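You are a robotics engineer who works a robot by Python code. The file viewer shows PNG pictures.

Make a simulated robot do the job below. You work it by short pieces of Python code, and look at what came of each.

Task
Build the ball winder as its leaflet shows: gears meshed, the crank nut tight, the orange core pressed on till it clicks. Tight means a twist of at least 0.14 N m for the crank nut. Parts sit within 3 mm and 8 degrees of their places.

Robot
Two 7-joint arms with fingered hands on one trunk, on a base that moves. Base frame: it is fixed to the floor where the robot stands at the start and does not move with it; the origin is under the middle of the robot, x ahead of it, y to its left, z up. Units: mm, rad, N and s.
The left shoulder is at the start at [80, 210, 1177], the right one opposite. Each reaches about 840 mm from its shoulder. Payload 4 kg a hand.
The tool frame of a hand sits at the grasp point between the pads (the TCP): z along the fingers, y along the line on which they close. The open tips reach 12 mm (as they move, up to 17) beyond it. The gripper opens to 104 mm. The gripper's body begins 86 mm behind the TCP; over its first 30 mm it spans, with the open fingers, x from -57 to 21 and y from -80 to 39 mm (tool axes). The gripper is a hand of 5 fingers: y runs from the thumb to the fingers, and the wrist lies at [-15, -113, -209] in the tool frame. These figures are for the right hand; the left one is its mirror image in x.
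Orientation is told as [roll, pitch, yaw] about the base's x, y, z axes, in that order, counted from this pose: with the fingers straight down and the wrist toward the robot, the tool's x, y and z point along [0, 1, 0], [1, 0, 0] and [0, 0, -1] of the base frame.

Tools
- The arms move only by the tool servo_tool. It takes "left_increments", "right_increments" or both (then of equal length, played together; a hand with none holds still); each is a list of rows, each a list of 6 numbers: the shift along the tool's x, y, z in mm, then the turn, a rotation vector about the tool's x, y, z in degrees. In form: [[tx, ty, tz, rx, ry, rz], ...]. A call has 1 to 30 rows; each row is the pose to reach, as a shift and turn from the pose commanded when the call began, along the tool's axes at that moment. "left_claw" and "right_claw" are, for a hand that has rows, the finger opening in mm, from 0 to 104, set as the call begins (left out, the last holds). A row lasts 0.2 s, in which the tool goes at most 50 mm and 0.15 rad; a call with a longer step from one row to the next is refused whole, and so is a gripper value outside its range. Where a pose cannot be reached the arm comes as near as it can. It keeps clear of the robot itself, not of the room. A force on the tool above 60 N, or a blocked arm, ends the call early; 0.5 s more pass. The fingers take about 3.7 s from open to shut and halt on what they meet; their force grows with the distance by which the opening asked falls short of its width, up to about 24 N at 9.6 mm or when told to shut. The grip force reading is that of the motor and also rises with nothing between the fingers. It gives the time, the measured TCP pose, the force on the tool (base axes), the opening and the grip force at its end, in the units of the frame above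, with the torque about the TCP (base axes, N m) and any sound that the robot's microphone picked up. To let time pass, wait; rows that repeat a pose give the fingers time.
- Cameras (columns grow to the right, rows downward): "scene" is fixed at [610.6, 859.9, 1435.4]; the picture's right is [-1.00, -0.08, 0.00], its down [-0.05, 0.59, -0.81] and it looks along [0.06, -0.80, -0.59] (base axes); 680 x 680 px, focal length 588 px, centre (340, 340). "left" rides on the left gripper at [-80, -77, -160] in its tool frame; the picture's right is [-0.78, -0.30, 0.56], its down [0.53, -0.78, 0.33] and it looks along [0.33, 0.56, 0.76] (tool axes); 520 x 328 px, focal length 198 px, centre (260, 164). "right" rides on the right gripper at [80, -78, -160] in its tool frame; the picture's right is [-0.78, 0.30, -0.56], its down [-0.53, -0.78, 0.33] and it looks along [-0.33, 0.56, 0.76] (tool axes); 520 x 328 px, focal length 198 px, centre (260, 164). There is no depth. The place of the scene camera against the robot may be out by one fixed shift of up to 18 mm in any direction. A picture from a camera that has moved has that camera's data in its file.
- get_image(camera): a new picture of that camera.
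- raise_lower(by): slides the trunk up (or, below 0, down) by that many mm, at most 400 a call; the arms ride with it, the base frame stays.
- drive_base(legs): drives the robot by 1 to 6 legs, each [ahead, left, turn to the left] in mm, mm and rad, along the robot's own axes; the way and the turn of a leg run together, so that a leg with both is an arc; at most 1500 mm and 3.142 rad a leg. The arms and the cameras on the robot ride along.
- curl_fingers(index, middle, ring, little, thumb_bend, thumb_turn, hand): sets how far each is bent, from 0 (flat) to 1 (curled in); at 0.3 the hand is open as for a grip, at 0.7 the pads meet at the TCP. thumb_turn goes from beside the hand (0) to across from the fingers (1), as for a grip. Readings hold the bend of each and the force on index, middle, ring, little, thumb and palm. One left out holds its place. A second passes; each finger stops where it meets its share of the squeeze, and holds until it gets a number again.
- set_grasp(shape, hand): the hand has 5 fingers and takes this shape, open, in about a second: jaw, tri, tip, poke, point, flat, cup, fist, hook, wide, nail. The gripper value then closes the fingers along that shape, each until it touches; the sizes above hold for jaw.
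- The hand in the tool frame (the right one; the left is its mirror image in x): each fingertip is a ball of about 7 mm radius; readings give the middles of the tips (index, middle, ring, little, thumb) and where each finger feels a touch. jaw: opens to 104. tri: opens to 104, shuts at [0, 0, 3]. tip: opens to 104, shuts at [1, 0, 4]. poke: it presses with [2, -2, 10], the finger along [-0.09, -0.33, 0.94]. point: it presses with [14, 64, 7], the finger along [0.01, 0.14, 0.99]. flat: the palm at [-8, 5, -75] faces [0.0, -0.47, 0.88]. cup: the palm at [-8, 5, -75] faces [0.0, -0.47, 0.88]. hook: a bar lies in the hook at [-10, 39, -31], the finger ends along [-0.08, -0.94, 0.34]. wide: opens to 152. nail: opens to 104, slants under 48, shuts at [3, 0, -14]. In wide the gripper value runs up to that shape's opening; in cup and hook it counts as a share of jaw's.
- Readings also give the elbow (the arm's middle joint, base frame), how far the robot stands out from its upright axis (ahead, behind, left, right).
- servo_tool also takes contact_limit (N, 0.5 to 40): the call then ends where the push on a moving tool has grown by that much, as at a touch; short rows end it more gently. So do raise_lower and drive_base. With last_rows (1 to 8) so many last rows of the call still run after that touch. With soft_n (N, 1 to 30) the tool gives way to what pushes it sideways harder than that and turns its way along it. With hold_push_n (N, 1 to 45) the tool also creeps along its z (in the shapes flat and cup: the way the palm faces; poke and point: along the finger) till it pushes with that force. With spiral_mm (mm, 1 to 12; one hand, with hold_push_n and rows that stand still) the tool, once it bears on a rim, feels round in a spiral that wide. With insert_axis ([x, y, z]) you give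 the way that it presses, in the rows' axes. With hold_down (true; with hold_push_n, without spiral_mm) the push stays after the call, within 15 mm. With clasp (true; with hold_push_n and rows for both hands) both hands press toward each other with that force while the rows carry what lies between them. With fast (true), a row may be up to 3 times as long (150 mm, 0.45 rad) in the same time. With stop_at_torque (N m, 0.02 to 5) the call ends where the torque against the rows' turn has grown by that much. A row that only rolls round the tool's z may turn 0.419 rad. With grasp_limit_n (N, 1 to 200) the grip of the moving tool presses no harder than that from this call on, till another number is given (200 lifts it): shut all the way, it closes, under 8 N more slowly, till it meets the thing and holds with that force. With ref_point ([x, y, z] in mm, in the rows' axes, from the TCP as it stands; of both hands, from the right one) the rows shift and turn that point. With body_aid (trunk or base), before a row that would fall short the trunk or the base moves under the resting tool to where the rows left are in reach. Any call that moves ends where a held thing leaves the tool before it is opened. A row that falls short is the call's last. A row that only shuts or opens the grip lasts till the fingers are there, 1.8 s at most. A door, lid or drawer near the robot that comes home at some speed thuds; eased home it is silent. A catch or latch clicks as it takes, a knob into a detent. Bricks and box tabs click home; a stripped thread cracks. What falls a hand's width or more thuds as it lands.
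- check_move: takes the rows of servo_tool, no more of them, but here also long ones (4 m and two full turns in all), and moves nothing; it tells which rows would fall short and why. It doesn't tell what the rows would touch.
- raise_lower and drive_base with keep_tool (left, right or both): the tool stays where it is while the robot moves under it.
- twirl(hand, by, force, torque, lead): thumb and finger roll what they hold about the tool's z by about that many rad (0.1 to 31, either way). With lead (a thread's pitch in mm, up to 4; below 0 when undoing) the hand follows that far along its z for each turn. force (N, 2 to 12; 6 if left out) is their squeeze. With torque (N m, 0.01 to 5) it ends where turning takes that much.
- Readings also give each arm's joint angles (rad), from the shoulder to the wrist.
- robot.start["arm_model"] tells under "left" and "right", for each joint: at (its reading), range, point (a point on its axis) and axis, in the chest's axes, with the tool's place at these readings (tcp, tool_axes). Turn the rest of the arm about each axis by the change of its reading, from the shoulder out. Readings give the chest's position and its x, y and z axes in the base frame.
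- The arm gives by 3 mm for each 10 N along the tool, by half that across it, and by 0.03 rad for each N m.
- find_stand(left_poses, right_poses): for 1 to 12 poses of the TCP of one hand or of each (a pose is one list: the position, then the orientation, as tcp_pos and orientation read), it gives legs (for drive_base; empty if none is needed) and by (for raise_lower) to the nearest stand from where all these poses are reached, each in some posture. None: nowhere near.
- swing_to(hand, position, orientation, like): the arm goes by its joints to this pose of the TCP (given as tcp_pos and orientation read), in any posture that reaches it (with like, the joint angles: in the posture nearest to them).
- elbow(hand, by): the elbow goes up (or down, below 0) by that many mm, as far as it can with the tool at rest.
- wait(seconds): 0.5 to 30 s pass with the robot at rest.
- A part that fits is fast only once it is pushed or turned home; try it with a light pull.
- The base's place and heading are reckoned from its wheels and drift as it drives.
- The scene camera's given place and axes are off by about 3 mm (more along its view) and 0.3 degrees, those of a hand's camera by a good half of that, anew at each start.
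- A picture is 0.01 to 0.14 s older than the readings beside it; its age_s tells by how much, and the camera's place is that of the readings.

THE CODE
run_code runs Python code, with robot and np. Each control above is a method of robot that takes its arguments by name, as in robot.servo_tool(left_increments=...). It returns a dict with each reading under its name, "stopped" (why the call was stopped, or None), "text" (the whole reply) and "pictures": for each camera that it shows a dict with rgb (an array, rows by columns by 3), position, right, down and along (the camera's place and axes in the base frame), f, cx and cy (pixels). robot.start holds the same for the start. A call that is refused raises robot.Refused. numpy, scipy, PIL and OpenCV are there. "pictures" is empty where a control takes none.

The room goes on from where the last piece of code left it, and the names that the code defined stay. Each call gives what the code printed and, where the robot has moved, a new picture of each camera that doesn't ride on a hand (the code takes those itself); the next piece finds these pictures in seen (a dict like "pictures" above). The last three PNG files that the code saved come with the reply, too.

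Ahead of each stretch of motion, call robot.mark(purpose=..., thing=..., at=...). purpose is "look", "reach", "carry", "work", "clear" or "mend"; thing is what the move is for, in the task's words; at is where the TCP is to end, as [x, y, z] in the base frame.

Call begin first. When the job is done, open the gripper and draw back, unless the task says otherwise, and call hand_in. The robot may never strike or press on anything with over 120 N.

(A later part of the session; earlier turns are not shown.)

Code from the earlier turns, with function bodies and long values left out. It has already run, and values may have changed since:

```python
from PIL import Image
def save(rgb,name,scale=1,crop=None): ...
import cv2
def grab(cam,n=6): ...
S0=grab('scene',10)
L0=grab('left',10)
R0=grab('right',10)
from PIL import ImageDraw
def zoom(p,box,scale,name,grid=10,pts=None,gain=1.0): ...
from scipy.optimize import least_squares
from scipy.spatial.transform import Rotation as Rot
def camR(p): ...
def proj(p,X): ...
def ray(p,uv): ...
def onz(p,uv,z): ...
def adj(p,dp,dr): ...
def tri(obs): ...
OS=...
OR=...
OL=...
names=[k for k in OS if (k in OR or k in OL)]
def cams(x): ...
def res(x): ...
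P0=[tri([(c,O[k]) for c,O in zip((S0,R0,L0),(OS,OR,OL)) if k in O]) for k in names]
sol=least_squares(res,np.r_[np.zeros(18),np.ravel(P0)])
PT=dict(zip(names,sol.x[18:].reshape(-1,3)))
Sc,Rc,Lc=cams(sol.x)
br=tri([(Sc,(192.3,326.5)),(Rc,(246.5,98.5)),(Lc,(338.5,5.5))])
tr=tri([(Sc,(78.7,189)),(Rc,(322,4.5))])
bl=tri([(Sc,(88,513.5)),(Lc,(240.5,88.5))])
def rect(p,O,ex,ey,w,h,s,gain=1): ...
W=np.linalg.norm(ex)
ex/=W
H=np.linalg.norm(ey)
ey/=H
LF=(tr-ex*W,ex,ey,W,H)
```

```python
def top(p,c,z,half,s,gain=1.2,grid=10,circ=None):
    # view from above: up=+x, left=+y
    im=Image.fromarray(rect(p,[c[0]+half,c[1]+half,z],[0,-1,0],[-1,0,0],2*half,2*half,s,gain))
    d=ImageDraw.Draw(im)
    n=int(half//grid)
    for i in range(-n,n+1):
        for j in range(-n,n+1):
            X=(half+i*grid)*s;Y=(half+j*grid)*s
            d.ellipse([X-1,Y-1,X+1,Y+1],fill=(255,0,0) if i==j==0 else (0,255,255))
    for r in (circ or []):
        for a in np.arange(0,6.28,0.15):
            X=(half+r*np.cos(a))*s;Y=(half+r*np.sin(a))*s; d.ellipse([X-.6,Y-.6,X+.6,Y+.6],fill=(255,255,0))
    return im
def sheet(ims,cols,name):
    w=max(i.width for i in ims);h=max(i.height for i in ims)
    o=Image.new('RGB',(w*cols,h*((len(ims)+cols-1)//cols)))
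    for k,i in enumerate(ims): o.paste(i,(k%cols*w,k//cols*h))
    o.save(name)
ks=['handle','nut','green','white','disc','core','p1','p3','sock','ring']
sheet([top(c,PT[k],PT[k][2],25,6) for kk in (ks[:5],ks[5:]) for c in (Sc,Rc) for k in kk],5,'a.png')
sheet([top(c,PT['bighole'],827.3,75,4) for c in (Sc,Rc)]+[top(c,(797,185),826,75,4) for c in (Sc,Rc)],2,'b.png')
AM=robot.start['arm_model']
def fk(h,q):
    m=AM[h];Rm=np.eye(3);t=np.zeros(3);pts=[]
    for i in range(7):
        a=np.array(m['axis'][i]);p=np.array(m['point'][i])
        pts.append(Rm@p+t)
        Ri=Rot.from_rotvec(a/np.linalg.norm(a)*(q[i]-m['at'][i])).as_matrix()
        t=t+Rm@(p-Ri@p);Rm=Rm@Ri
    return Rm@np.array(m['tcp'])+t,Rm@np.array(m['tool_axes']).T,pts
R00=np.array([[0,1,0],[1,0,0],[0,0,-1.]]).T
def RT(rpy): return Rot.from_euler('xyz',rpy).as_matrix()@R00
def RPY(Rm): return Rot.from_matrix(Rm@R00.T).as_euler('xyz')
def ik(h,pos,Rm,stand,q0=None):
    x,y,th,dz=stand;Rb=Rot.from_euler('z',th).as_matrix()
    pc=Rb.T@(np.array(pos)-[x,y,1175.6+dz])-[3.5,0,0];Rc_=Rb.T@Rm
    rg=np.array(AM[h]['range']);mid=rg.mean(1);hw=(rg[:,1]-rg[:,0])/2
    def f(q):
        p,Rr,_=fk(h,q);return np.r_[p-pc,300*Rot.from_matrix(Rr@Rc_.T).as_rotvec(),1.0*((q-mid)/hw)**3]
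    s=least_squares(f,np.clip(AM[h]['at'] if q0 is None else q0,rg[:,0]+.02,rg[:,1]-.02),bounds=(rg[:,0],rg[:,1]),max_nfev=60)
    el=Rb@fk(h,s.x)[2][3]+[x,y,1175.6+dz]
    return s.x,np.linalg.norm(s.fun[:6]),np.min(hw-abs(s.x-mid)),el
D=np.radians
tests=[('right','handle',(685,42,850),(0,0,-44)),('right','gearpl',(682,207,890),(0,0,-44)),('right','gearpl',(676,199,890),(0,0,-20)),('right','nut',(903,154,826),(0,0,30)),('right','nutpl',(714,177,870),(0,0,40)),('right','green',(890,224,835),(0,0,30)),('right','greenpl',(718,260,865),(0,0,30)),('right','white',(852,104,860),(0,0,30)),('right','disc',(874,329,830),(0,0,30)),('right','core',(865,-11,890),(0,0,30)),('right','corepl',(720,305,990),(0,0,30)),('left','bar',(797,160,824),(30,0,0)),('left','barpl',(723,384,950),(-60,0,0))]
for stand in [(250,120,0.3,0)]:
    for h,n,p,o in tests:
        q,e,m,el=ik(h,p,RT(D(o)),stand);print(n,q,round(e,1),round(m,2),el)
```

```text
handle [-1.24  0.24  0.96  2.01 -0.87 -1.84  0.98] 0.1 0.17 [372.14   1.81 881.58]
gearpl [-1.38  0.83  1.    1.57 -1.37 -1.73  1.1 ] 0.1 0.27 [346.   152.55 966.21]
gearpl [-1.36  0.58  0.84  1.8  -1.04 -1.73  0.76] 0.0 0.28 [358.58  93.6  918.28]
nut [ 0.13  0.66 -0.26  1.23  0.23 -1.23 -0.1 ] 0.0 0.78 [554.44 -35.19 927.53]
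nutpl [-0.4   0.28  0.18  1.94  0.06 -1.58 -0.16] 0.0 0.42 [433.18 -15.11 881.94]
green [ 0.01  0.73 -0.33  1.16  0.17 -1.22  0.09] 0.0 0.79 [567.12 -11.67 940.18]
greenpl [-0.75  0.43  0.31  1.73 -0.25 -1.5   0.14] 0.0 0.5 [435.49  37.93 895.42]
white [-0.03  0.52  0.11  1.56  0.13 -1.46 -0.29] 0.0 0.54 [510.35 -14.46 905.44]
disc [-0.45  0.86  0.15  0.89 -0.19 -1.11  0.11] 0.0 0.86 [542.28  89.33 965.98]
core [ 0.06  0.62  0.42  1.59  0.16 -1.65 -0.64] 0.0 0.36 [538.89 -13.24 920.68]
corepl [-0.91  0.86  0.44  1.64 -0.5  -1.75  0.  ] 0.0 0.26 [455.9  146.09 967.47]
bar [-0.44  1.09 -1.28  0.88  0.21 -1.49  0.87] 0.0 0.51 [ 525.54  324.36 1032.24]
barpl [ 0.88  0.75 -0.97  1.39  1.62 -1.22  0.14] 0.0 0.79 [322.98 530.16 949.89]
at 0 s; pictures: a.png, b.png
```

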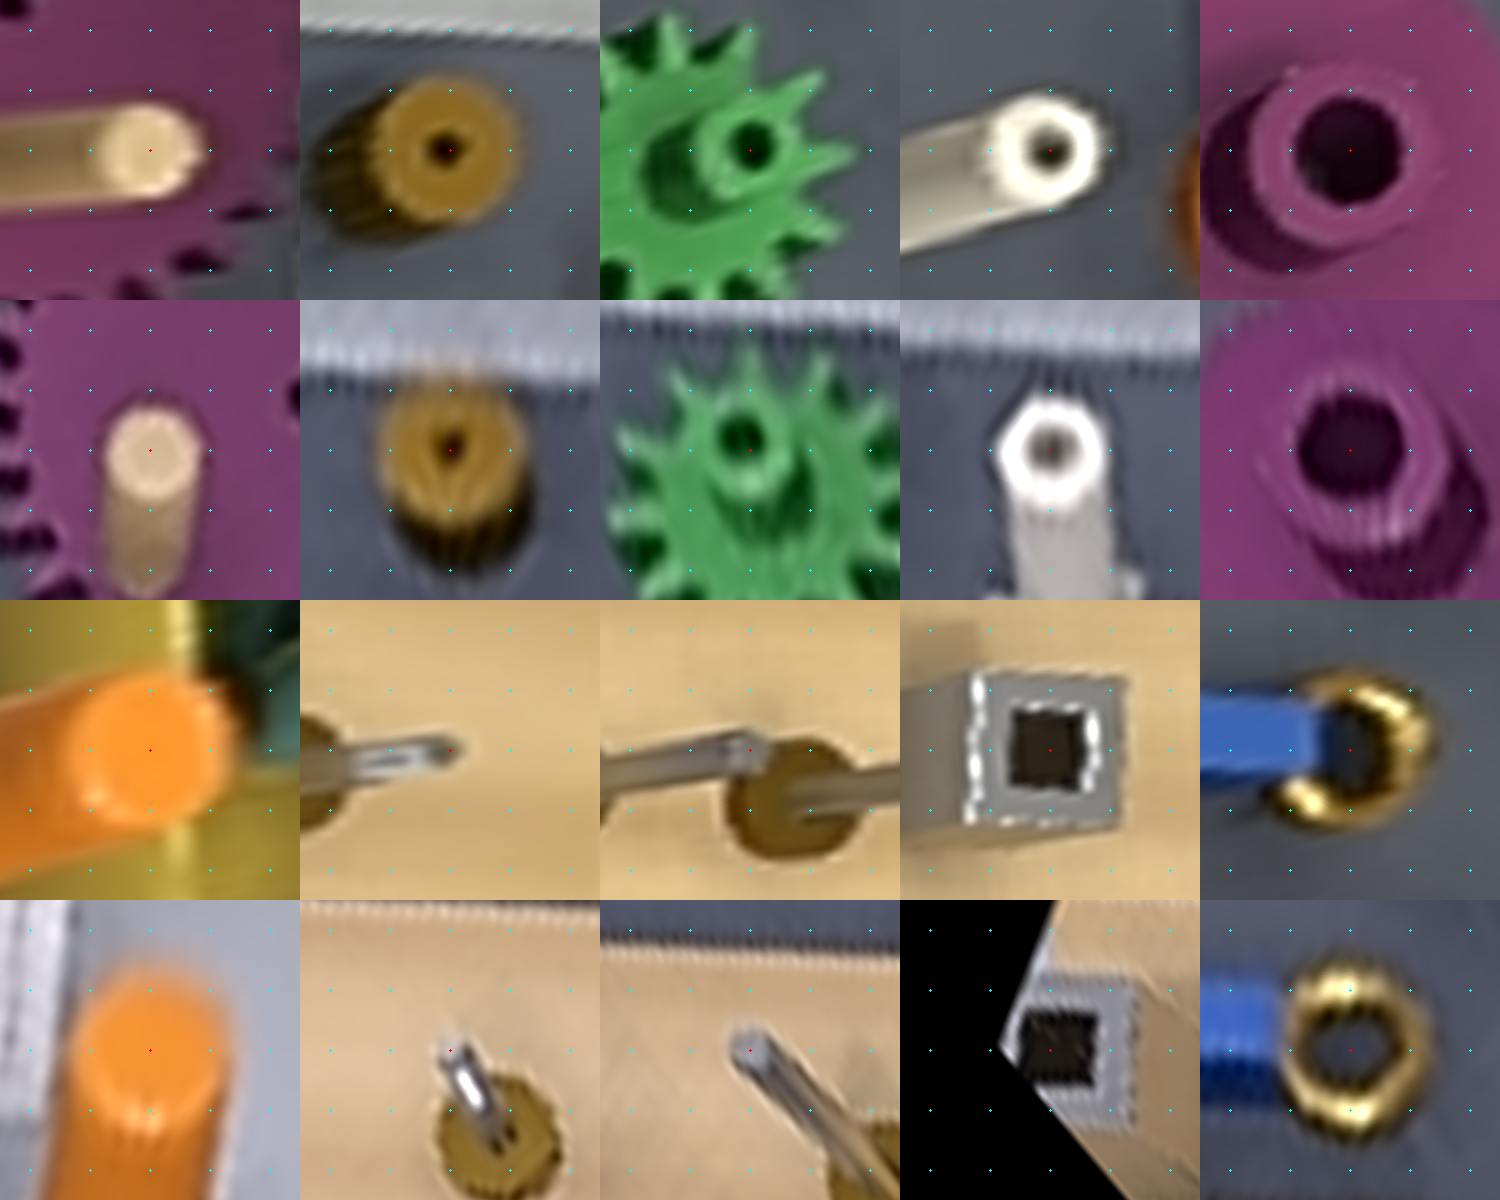

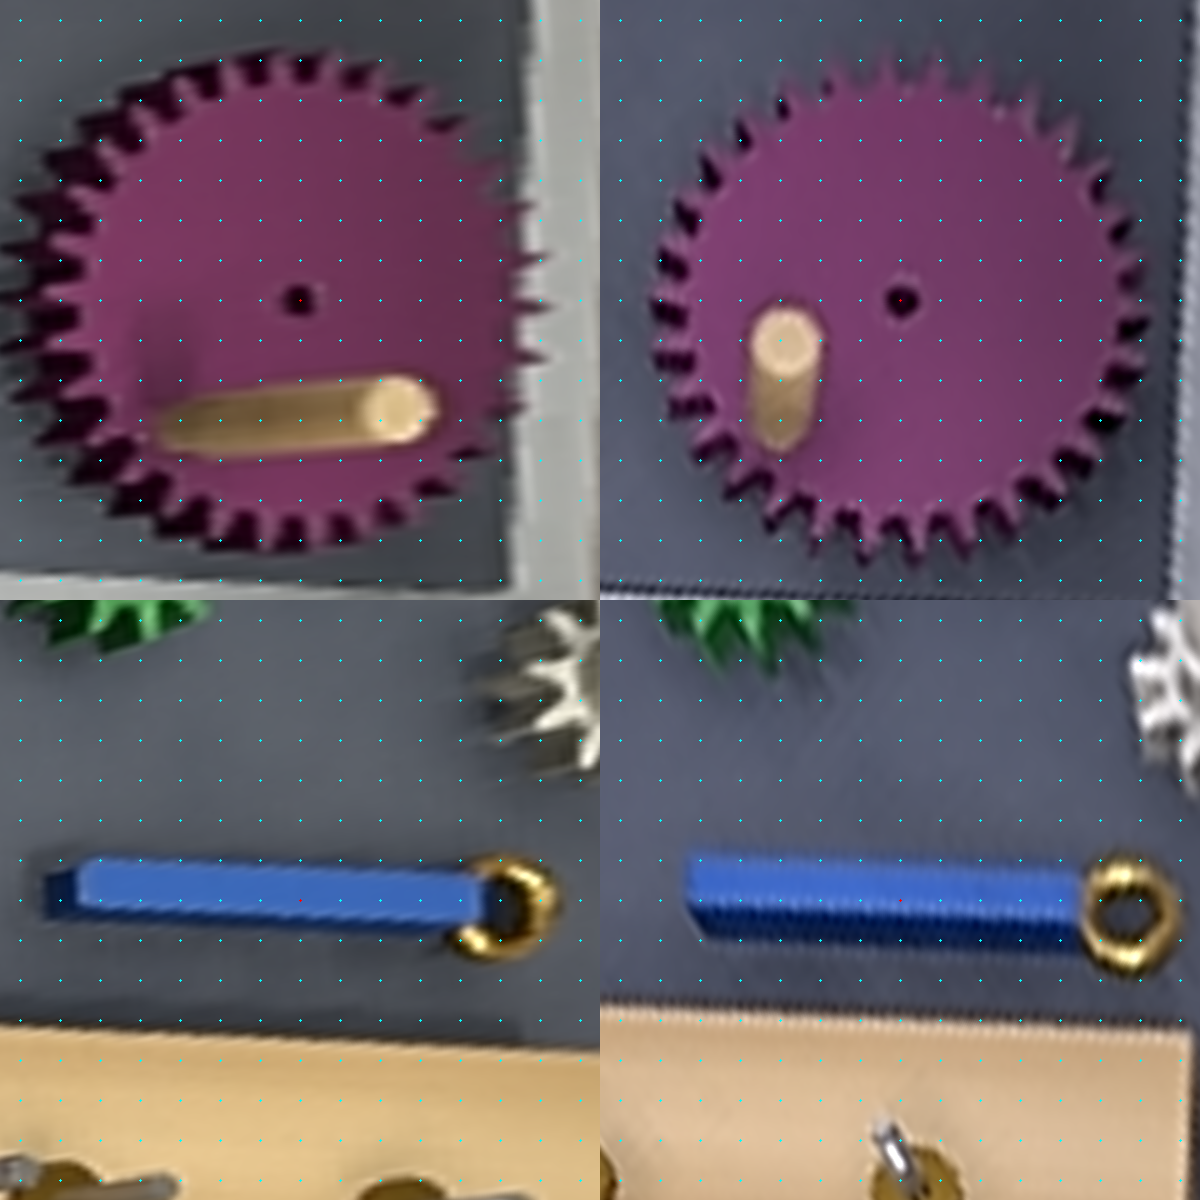

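```python
ST={}
def show(r,h='right'):
    global ST
    ST=r
    print('t',r['t'],'stopped',r['stopped'],'| pos',r[h+'_tcp_pos'],'rpy',np.degrees(r[h+'_orientation']),'F',r[h+'_force'],'M',r[h+'_moment'],'w',r[h+'_width'],'g',r[h+'_grasp_force'],'ff',r[h+'_finger forces'])
robot.mark(purpose='reach',thing='crank gear',at=[786,250,1064])
r=robot.drive_base(legs=[[258,72,0.3]])
print(r['text']);ST=r
R1=grab('right',8);L1=grab('left',8);S1=grab('scene',8)
save(R1['rgb'],'r.png',2.5);save(L1['rgb'],'l.png',2.5)
```

```text
t: 2.7
left_tcp_pos: [494.6, 526.7, 1106.9]
left_orientation: [-0.003, 0.003, 0.295]
left_force: [-0.5, -0.3, -1.6]
left_moment: [0.01, 0.02, 0.03]
left_width: 103.6
left_grasp_force: 0.1
left_shape: jaw
left_bend: [0.3, 0.3, 0.3, 0.3, 0.3, 0.97]
left_finger forces: [0.0, 0.1, 0.0, 0.0, 0.1, 0.1]
left_fingertips: [[-6.2, 58.3, 3.4], [10.6, 59.6, 4.0], [27.8, 60.4, -0.1], [43.7, 57.2, -19.2], [-0.3, -59.5, 1.9]]
left_joint angles: [1.283, 1.276, -0.604, 2.117, 1.346, -2.014, 0.483]
left_elbow: [238.4, 612.5, 1073.2]
right_tcp_pos: [780.6, 249.0, 1065.5]
right_orientation: [-0.003, 0.002, 0.296]
right_force: [0.1, -0.2, -0.4]
right_moment: [-0.04, 0.0, 0.0]
right_width: 103.8
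right_grasp_force: 0.1
right_shape: jaw
right_bend: [0.3, 0.3, 0.3, 0.3, 0.3, 0.97]
right_finger forces: [0.1, 0.1, 0.1, 0.1, 0.1, 0.1]
right_fingertips: [[6.1, 57.8, 3.3], [-10.9, 58.3, 4.4], [-27.5, 58.5, 0.7], [-42.8, 56.7, -18.9], [-0.4, -59.3, 1.8]]
right_joint angles: [-0.499, 1.07, 0.082, 1.485, -0.354, -1.925, 0.206]
right_elbow: [552.8, 109.7, 1014.9]
trunk travel left (down, up): [-552.0, 288.0]
robot x, y, heading: [237.5, 105.0, 0.295]
stands out: [637.0, 270.0, 559.0, 296.0]
chest position: [239.7, 107.8, 1176.3]
chest axes: [[0.9568, 0.2909, -0.0023], [-0.2909, 0.9568, -0.0014], [0.0018, 0.002, 1.0]]
at 3 s; pictures: scene, r.png, l.png
```

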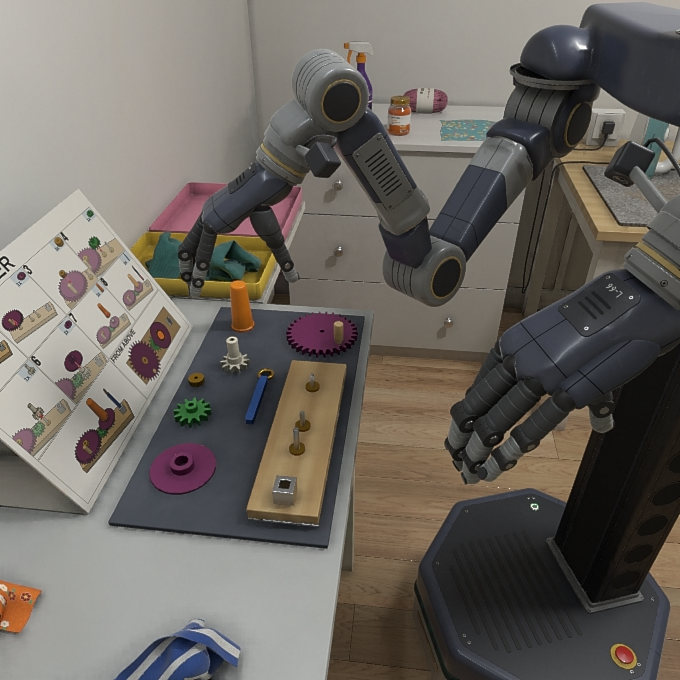

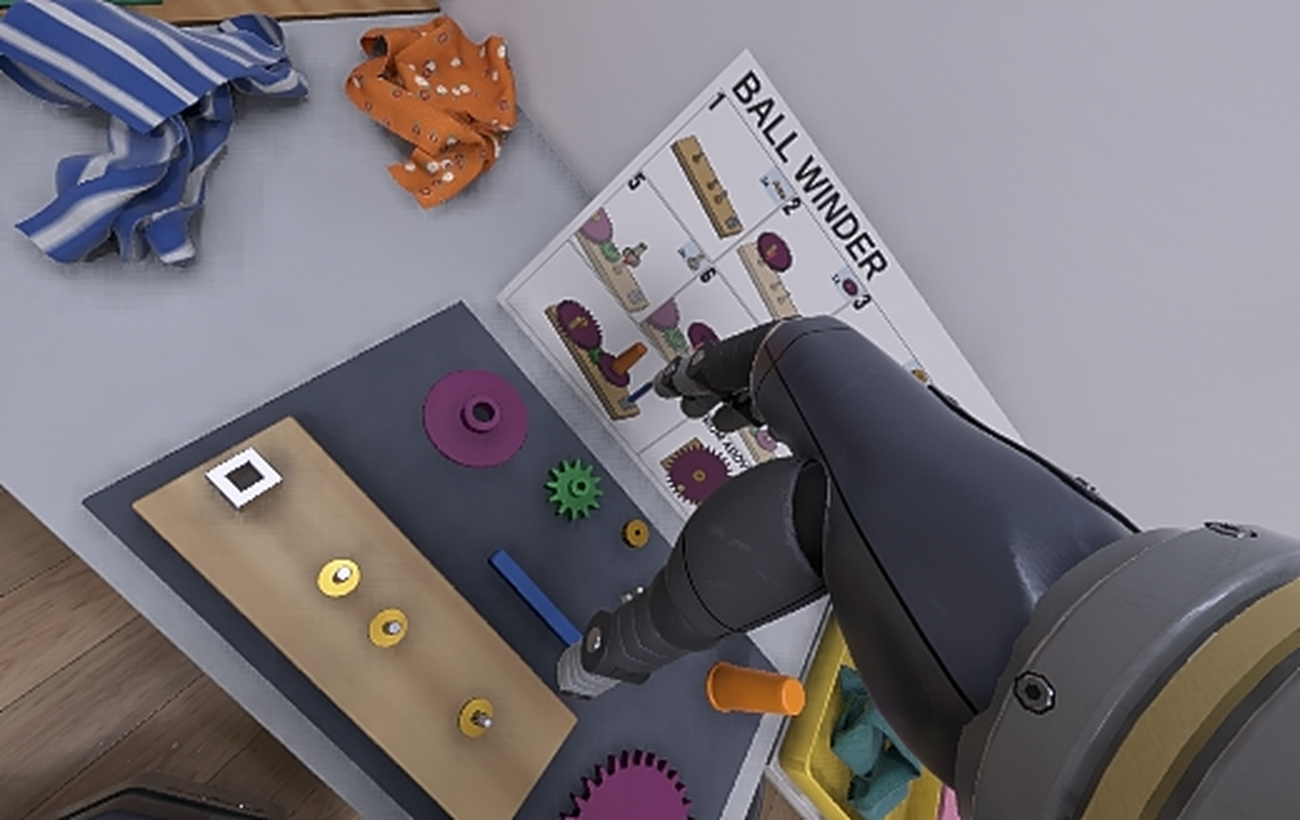

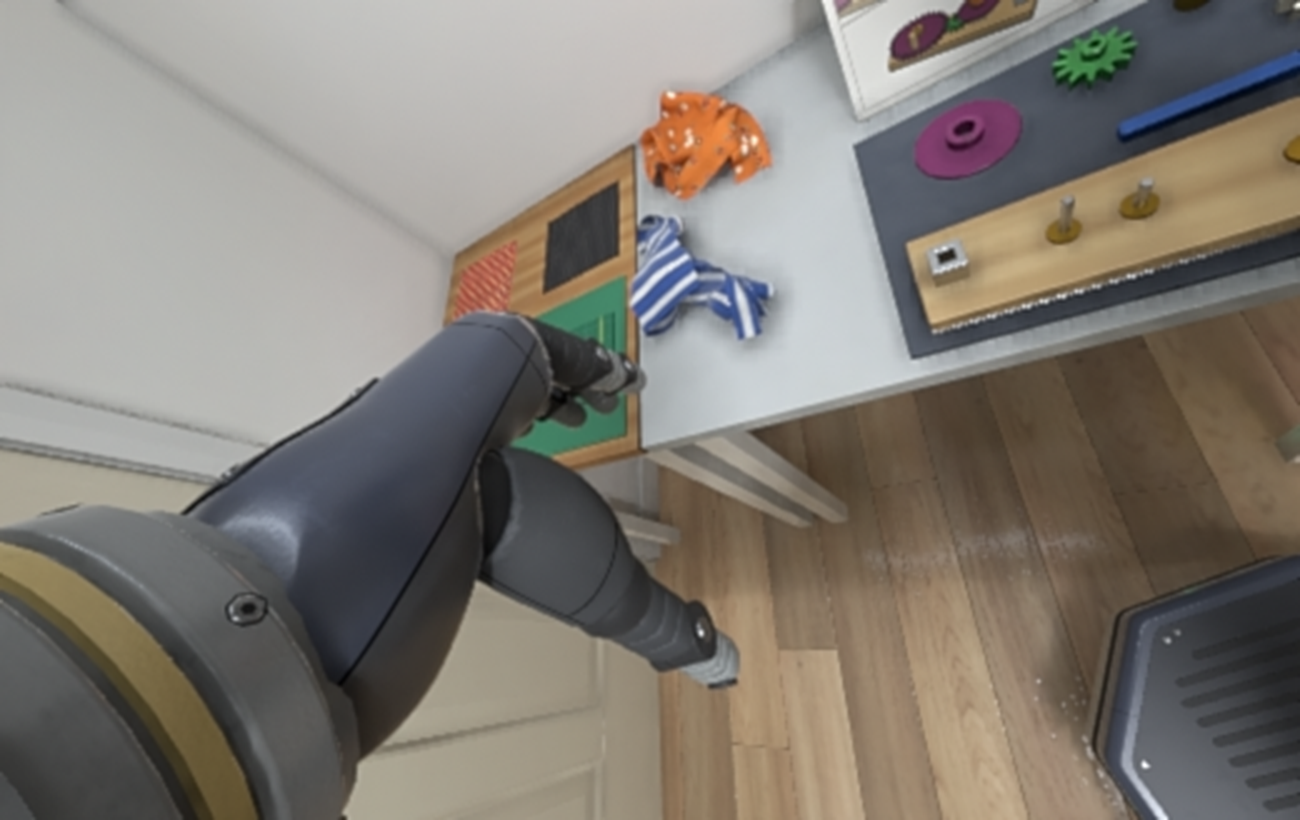

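```python
PT['bc3']=onz(Sc,OS['bc3'],838.5);PT['bc4']=onz(Sc,OS['bc4'],838.5)
zoom(R1,(45,155,205,305),8,'a.png',pts=[proj(R1,v) for v in PT.values()],gain=1.2)
zoom(R1,(160,140,330,300),7,'b.png',pts=[proj(R1,v) for v in PT.values()],gain=1.4)
zoom(L1,(340,0,520,145),7,'c.png',pts=[proj(L1,v) for v in PT.values()],gain=1.1)
```

```text
at 3 s; pictures: a.png, b.png, c.png
```

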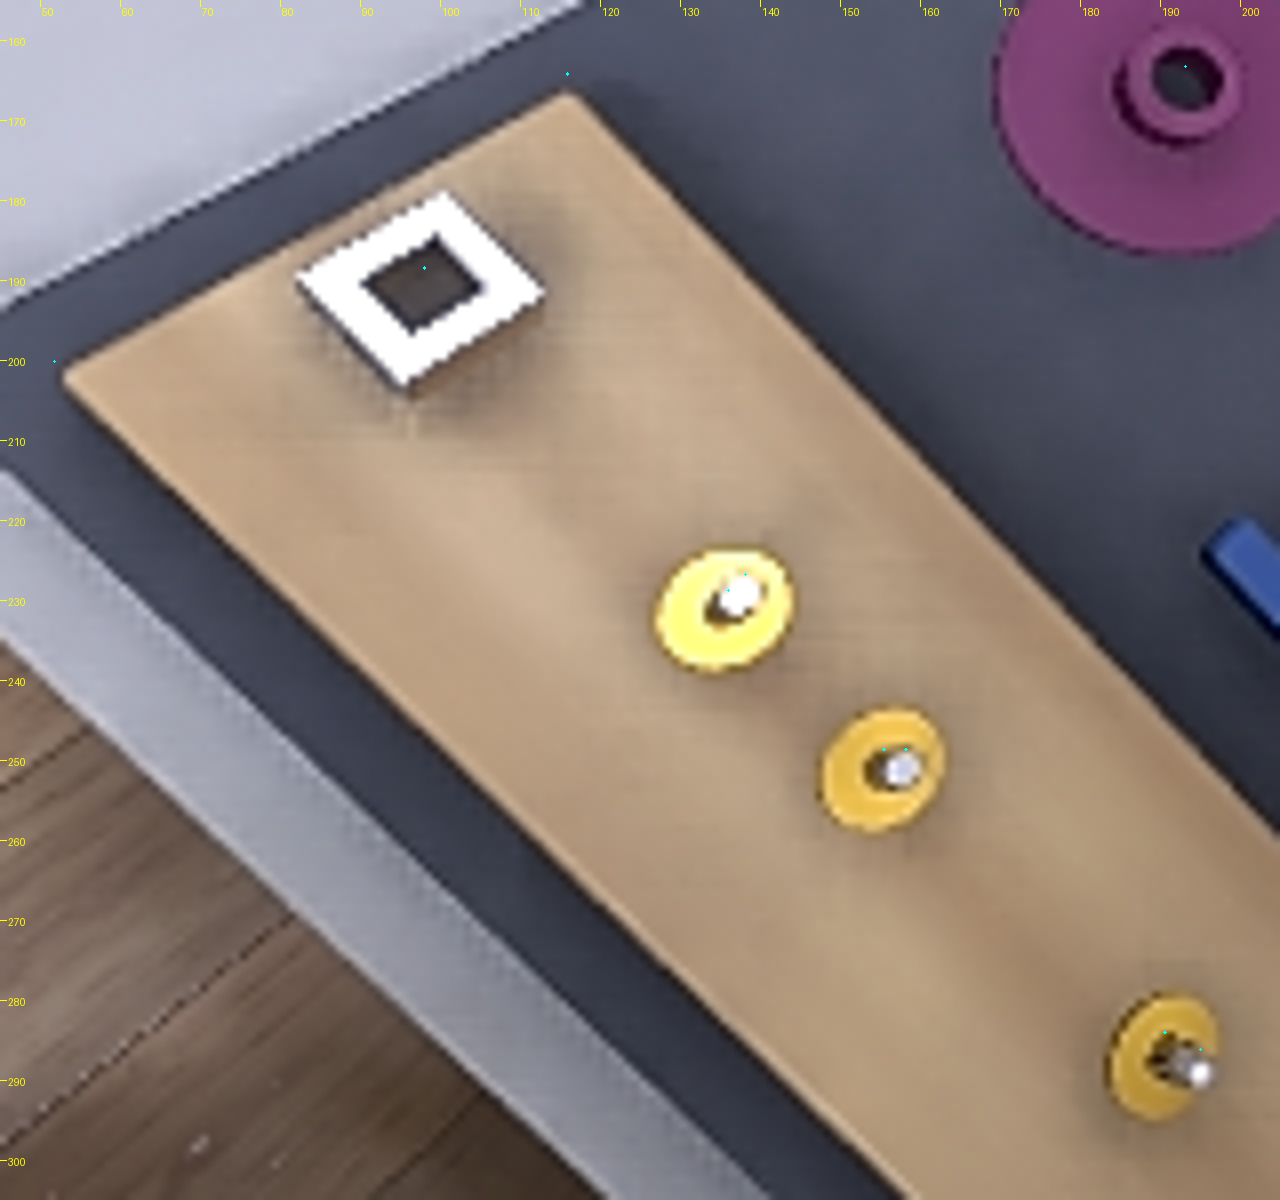

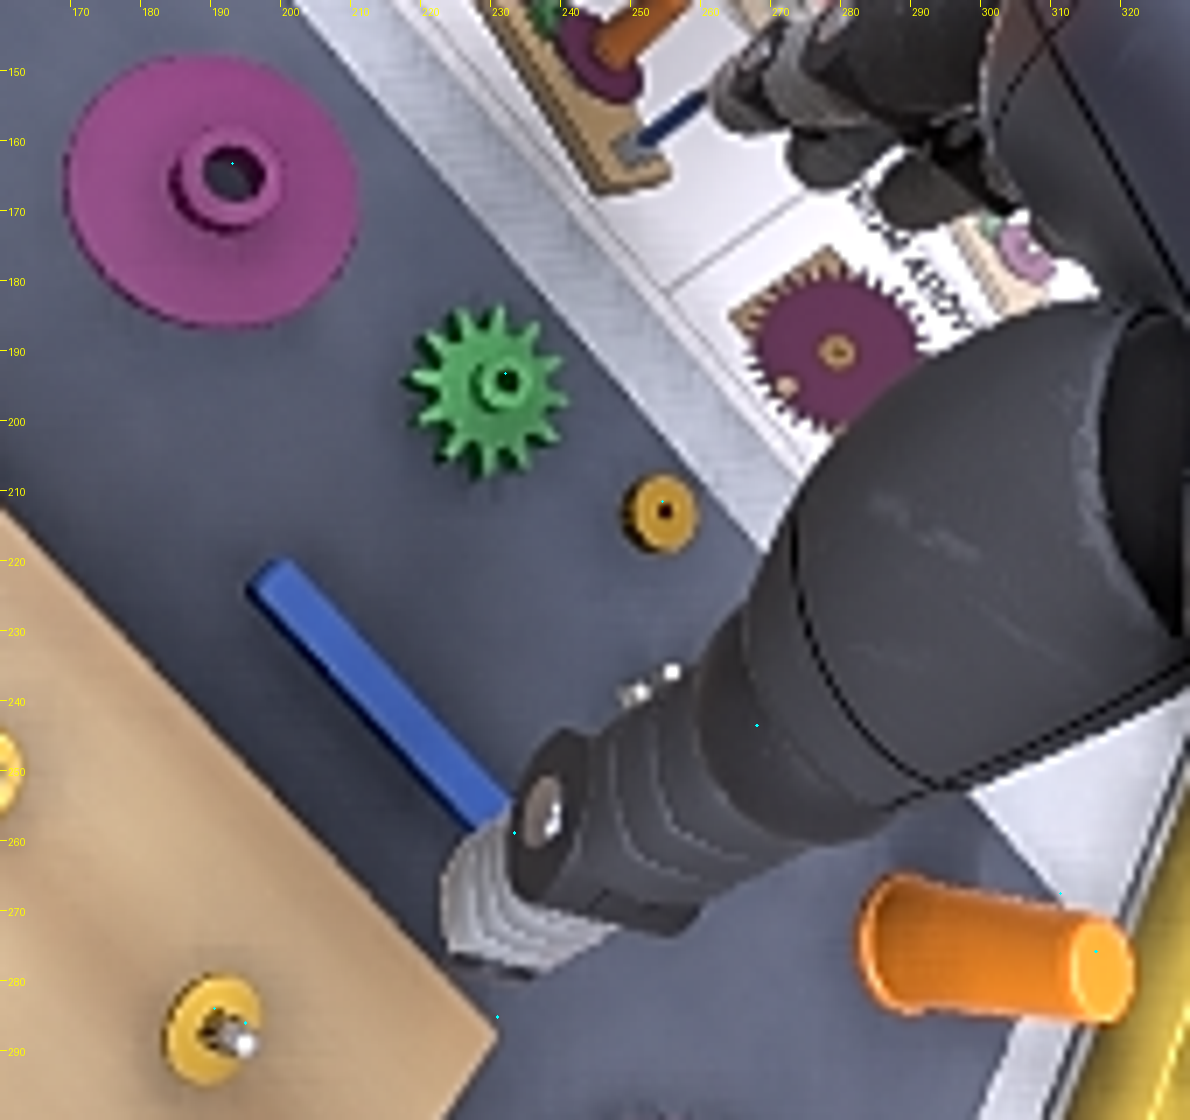

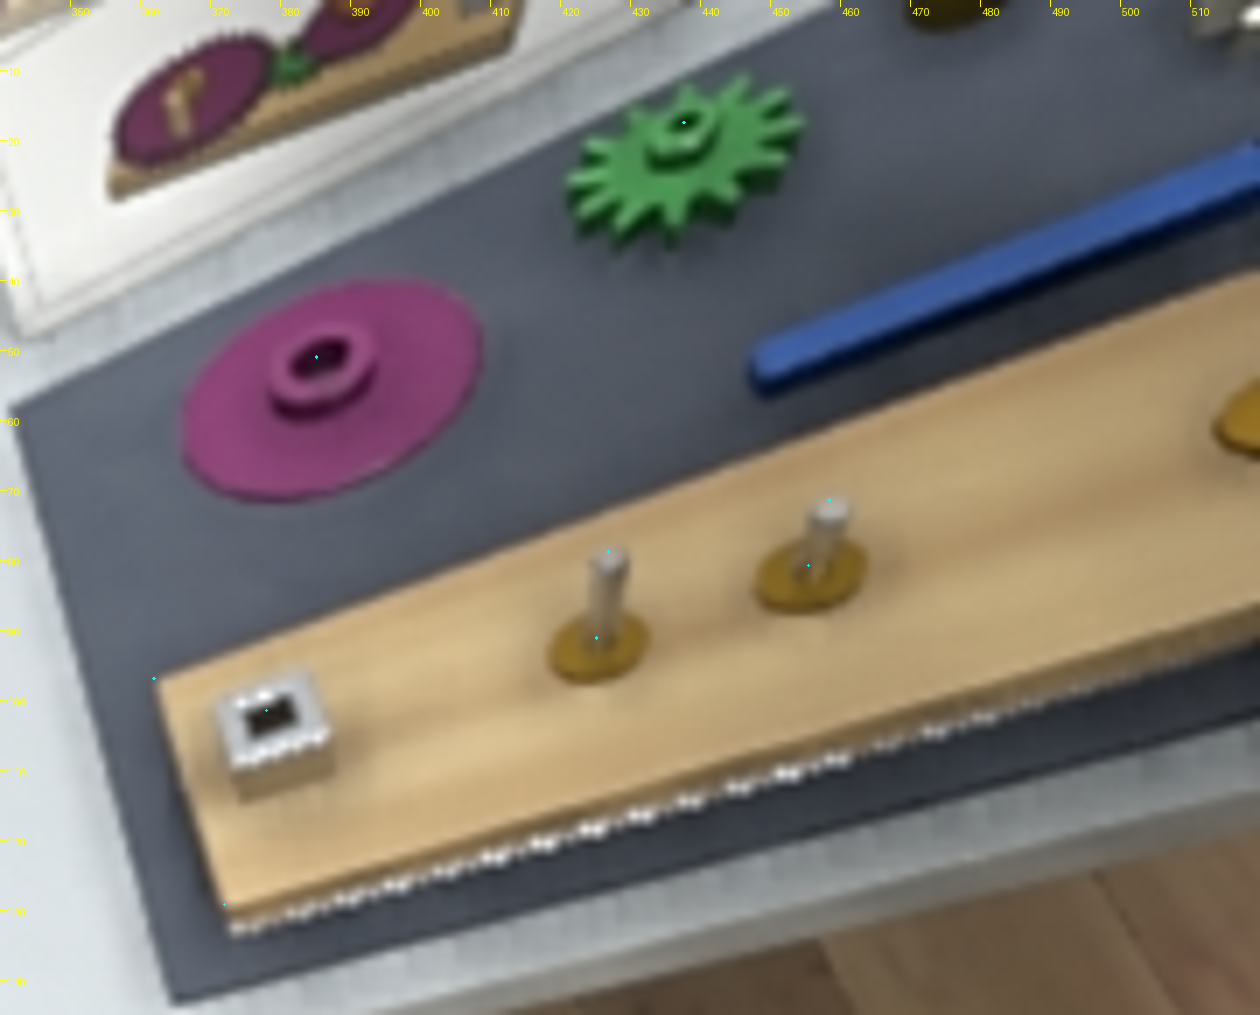

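```python
def px(box,s,**k): return {n:(box[0]+v[0]/s,box[1]+v[1]/s) for n,v in k.items()}
OR1=px((45,155),8,bc3=(569,91),bc4=(60,377),sock=(421,286),w3=(724.5,609),p3=(742,594),w2=(883,769),p2=(903,768),w1=(1164,1056),p1=(1199,1072))
OR1.update(px((160,140),7,disc=(234,173),green=(507,381),nut=(665,512),core=(1101,969),bc1=(498,1037)))
OL1=px((340,0),7,disc=(319,358),green=(687,123),p3=(610,558),w3=(599,646),p2=(831,509),w2=(811,574),sock=(271,717),bc3=(157,682),bc4=(227,911))
VIEWS=[('scene',0,S0,OS),('right',0,R0,OR),('left',0,L0,OL),('right',1,R1,OR1),('left',1,L1,OL1)]
CAL={'scene':np.zeros(6),'right':np.zeros(6),'left':np.zeros(6)}
def cor(p,cam,cal=None):
    c=(cal or CAL)[cam];M=camR(p); return adj(p,M@c[:3],M@c[3:])
def bundle(verbose=True):
    global CAL,PT,VC
    cnt={}
    for v in VIEWS:
        for k in v[3]: cnt[k]=cnt.get(k,0)+1
    names=[k for k in cnt if cnt[k]>1];nv=len(VIEWS);o=21+6*nv
    def cs(x):
        cal={'scene':x[0:6],'right':x[6:12],'left':x[12:18]};out=[]
        for i,(c,e,p,O) in enumerate(VIEWS):
            q=cor(p,c,cal)
            if e==0 and c!='scene':
                dr=np.array([0,0,x[20]]);q=adj(q,np.array([x[18],x[19],0])+np.cross(dr,q['position']-[240,105,0]),dr)
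            if c!='scene': q=adj(q,x[21+6*i:24+6*i],x[24+6*i:27+6*i])
            out.append(q)
        return out,cal
    def res(x):
        C,_=cs(x);P=x[o:].reshape(-1,3);r=[]
        for q,(c,e,p,O) in zip(C,VIEWS):
            ii=[i for i,k in enumerate(names) if k in O]
            r.append(((proj(q,P[ii])-np.array([O[names[i]] for i in ii]))/(0.35 if c=='left' else 0.25)).ravel())
        r+=[x[0:3]/10,x[3:6]/0.005,x[6:9]/1.7,x[9:12]/0.003,x[12:15]/1.7,x[15:18]/0.003,x[18:20]/5,x[20:21]/0.01,(x[21:o].reshape(-1,6)/[.3,.3,.3,.001,.001,.001]).ravel()]
        return np.concatenate(r)
    P0=[tri([(cor(p,c),O[k]) for c,e,p,O in VIEWS if k in O]) for k in names]
    sc=np.r_[np.tile([1,1,1,.002,.002,.002],3),1,1,.002,np.tile([1,1,1,.002,.002,.002],nv),np.ones(3*len(names))]
    s=least_squares(res,np.r_[np.zeros(o),np.ravel(P0)],x_scale=sc,loss='soft_l1',f_scale=2)
    VC,CAL=cs(s.x);PT.update(dict(zip(names,s.x[o:].reshape(-1,3))))
    if verbose:
        print('cost',s.cost,'odo',s.x[18:21]*[1,1,1000])
        for c in CAL: print(c,CAL[c]*[1,1,1,1000,1000,1000])
        print(s.x[21:o].reshape(-1,6)*[1,1,1,1000,1000,1000])
        print('; '.join(f'{k} {PT[k]}' for k in names))
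bundle()
# motion helpers
CMD={h:(np.array(ST[h+'_tcp_pos'],float),RT(ST[h+'_orientation'])) for h in('left','right')}
def meas(h,r=None):
    r=r or ST; return np.array(r[h+'_tcp_pos'],float),RT(r[h+'_orientation'])
def row(base,p,Rm):
    return [float(v) for v in np.r_[base[1].T@(np.asarray(p,float)-base[0]),np.degrees(Rot.from_matrix(base[1].T@Rm).as_rotvec())]]
from scipy.interpolate import PchipInterpolator
def path(base,wps,v=35,w=0.12,nmin=2):
    P=[base[0]]+[np.asarray(p,float) for p,_ in wps]
    Q=[np.zeros(3)]+[Rot.from_matrix(base[1].T@Rm).as_rotvec() for _,Rm in wps]
    s=np.r_[0,np.cumsum([max(np.linalg.norm(P[i+1]-P[i])/v,np.linalg.norm(Q[i+1]-Q[i])/w,1e-3) for i in range(len(wps))])]
    f=PchipInterpolator(s,np.c_[P,Q])
    n=max(nmin,int(np.ceil(s[-1]))+2)
    while True:
        wgt=np.minimum(np.minimum(np.arange(1,n+1),np.arange(n,0,-1))/3,1);u=np.cumsum(wgt)/wgt.sum()*s[-1]
        X=f(u);dX=np.diff(np.vstack([f(0),X]),axis=0)
        if np.linalg.norm(dX[:,:3],axis=1).max()<49 and np.linalg.norm(dX[:,3:],axis=1).max()<0.147: break
        n+=1
    return [[float(a) for a in np.r_[base[1].T@(x[:3]-base[0]),np.degrees(x[3:])]] for x in X]
def YAW(a): return RT([0,0,np.radians(a)])
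rows=path(CMD['right'],[((690,50,930),YAW(-44))])
print(len(rows),robot.check_move(right_increments=rows+[row(CMD['right'],(684,38,845),YAW(-44))])['text'])
```

```text
cost 20.594365365847228 odo [-3.23 -0.77 -1.51]
scene [-6.83 -0.47  8.84  1.31  3.18  1.53]
right [-0.83 -0.69  0.57  1.2  -0.16  0.8 ]
left [ 0.3  -0.06 -1.31 -0.27 -1.25 -0.31]
[[ 0.    0.   -0.    0.   -0.   -0.  ]
 [ 0.   -0.05 -0.01 -0.3  -0.14 -0.09]
 [-0.01  0.05  0.04  0.28 -0.46  0.17]
 [-0.01  0.08 -0.01  0.39  0.13  0.1 ]
 [ 0.01 -0.07 -0.02 -0.3   0.32 -0.08]]
bighole [714.36   9.76 827.35]; handle [682.66  40.7  866.08]; core [861.83 -12.18 902.63]; white [850.04 103.15 869.01]; ring [793.96 128.08 821.59]; bc1 [752.62 109.69 838.13]; bc2 [664.37 114.52 839.12]; w1 [711.86 175.68 841.19]; p1 [711.87 175.89 865.75]; w2 [715.81 259.8  841.29]; p2 [715.97 259.64 865.82]; m1 [917.59 -73.61 813.61]; m2 [640.88 -59.07 816.26]; nut [901.43 152.6  827.4 ]; green [888.3  223.57 834.57]; disc [872.72 328.16 829.89]; w3 [717.98 304.28 841.  ]; p3 [718.16 304.21 877.2 ]; sock [721.42 383.57 861.62]; bc3 [766.93 405.84 837.08]; bc4 [677.98 409.45 836.62]
11 every row is in reach
right fingertips at the last pose, as now bent (base frame): [[729.0, 0.0, 841.0], [718.0, -13.0, 840.0], [706.0, -25.0, 844.0], [694.0, -34.0, 863.0], [640.0, 77.0, 842.0]]
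at 3 s; pictures: scene
```

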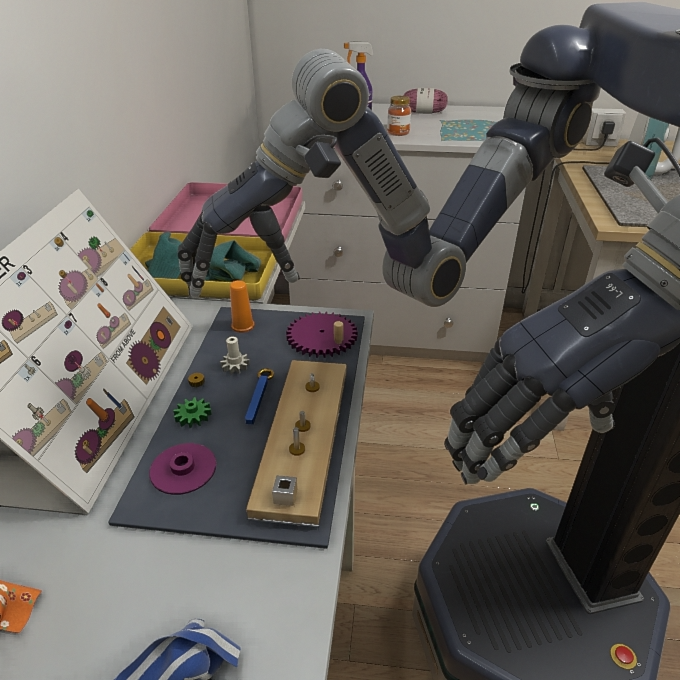

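```python
def go(h,wps,claw=None,v=35,w=0.12,hold=0,nmin=2,quiet=False,**kw):
    global ST
    rows=path(meas(h),wps,v,w,nmin);rows+= [rows[-1]]*hold
    a={h+'_increments':rows}
    if claw is not None: a[h+'_claw']=claw
    r=robot.servo_tool(**a,**kw);ST=r
    if not quiet: show(r,h)
    return r
robot.mark(purpose='reach',thing='crank gear',at=[684,42,848])
r=robot.set_grasp(shape='tri',hand='right');show(r);print(r['right_fingertips'])
r=go('right',[((690,60,945),YAW(-38)),((684,42,890),YAW(-44))],claw=42)
print(r['text'])
R2=grab('right',8);S2=grab('scene',6)
zoom(R2,(0,0,520,328),2.8,'r.png',grid=50,pts=[proj(cor(R2,'right'),v) for v in PT.values()],gain=1.2)
```

```text
t 3.6 stopped None | pos [780.8, 249.1, 1065.2] rpy [-0.17  0.11 16.96] F [-0.3, -0.1, -0.5] M [0.03, 0.01, -0.01] w 102.2 g 0.0 ff [0.0, 0.1, 0.1, 0.0, 0.0, 0.0]
[[7.6, 57.5, 3.0], [-9.0, 59.2, 4.2], [-25.2, -6.7, -49.3], [-37.2, -9.1, -56.3], [-0.4, -59.3, 1.8]]
t 6.9 stopped None | pos [682.9, 40.5, 890.3] rpy [  0.11  -0.11 -44.06] F [-0.5, -0.3, 0.9] M [0.0, 0.04, -0.02] w 41.8 g 0.0 ff [0.0, 0.0, 0.0, 0.1, 0.0, 0.0]
t: 6.9
left_tcp_pos: [494.7, 526.8, 1106.8]
left_orientation: [-0.003, 0.003, 0.295]
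left_force: [0.5, 0.6, 0.0]
left_moment: [0.03, 0.02, 0.03]
left_width: 103.6
left_grasp_force: 0.0
left_shape: jaw
left_bend: [0.3, 0.3, 0.3, 0.3, 0.3, 0.97]
left_finger forces: [0.0, 0.0, 0.0, 0.1, 0.0, 0.0]
left_fingertips: [[-6.2, 58.3, 3.4], [10.6, 59.6, 4.0], [27.8, 60.4, -0.1], [43.7, 57.2, -19.2], [-0.3, -59.5, 1.9]]
left_joint angles: [1.281, 1.276, -0.606, 2.114, 1.344, -2.012, 0.482]
left_elbow: [238.4, 612.5, 1073.2]
right_tcp_pos: [682.9, 40.5, 890.3]
right_orientation: [0.002, -0.002, -0.769]
right_force: [-0.5, -0.3, 0.9]
right_moment: [0.0, 0.04, -0.02]
right_width: 41.8
right_grasp_force: 0.0
right_shape: tri
right_bend: [0.54, 0.54, 0.95, 0.96, 0.54, 1.0]
right_finger forces: [0.0, 0.0, 0.0, 0.1, 0.0, 0.0]
right_fingertips: [[8.7, 27.9, 4.1], [-9.5, 27.9, 3.8], [-25.2, -6.5, -55.0], [-36.8, -8.6, -61.5], [-0.1, -28.9, 3.0]]
right_joint angles: [-1.274, 0.522, 1.068, 2.004, -1.098, -1.761, 0.761]
right_elbow: [358.7, 72.3, 911.2]
right joints allow a turn about the tool's z of: [2.618, -1.745]
trunk travel left (down, up): [-552.0, 288.0]
robot x, y, heading: [237.5, 105.0, 0.295]
stands out: [450.0, 270.0, 558.0, 293.0]
chest position: [238.9, 107.5, 1176.8]
chest axes: [[0.9568, 0.2909, -0.0017], [-0.2909, 0.9568, -0.0013], [0.0013, 0.0017, 1.0]]
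at 7 s; pictures: scene, r.png
```

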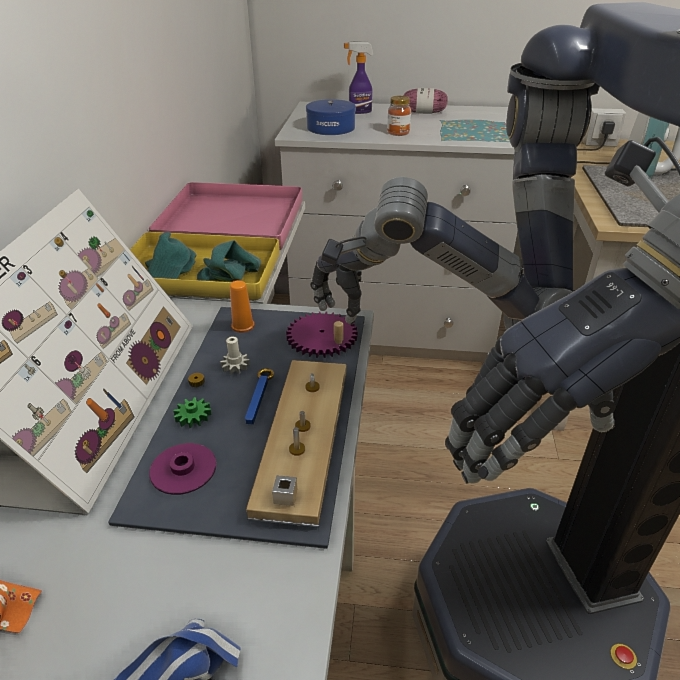

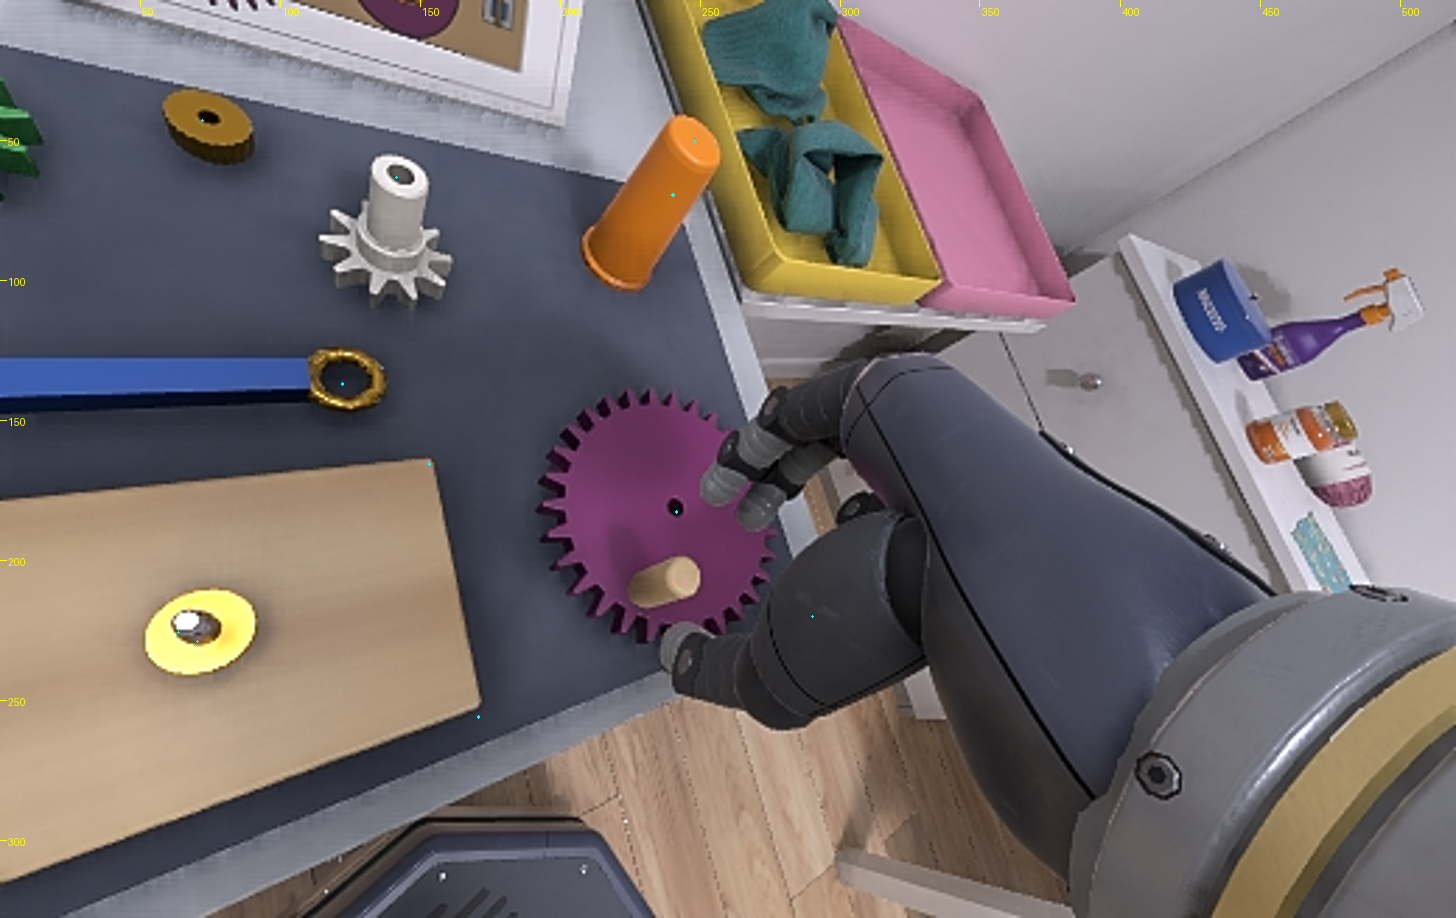

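```python
ST2=ST
def tips(h,r=None):
    r=r or ST;p,Rm=meas(h,r);return p+np.array(r[h+'_fingertips'])@Rm.T
pp=[proj(cor(R2,'right'),v) for v in list(PT.values())+list(tips('right'))]
zoom(R2,(40,130,290,270),6,'a.png',pts=pp,gain=1.3)
zoom(R2,(50,20,270,150),6,'b.png',pts=pp,gain=1.2)
zoom(S2,(280,260,380,360),9,'c.png',pts=[proj(cor(S2,'scene'),v) for v in list(PT.values())+list(tips('right'))],gain=1.3)
```

```text
at 7 s; pictures: a.png, b.png, c.png
```

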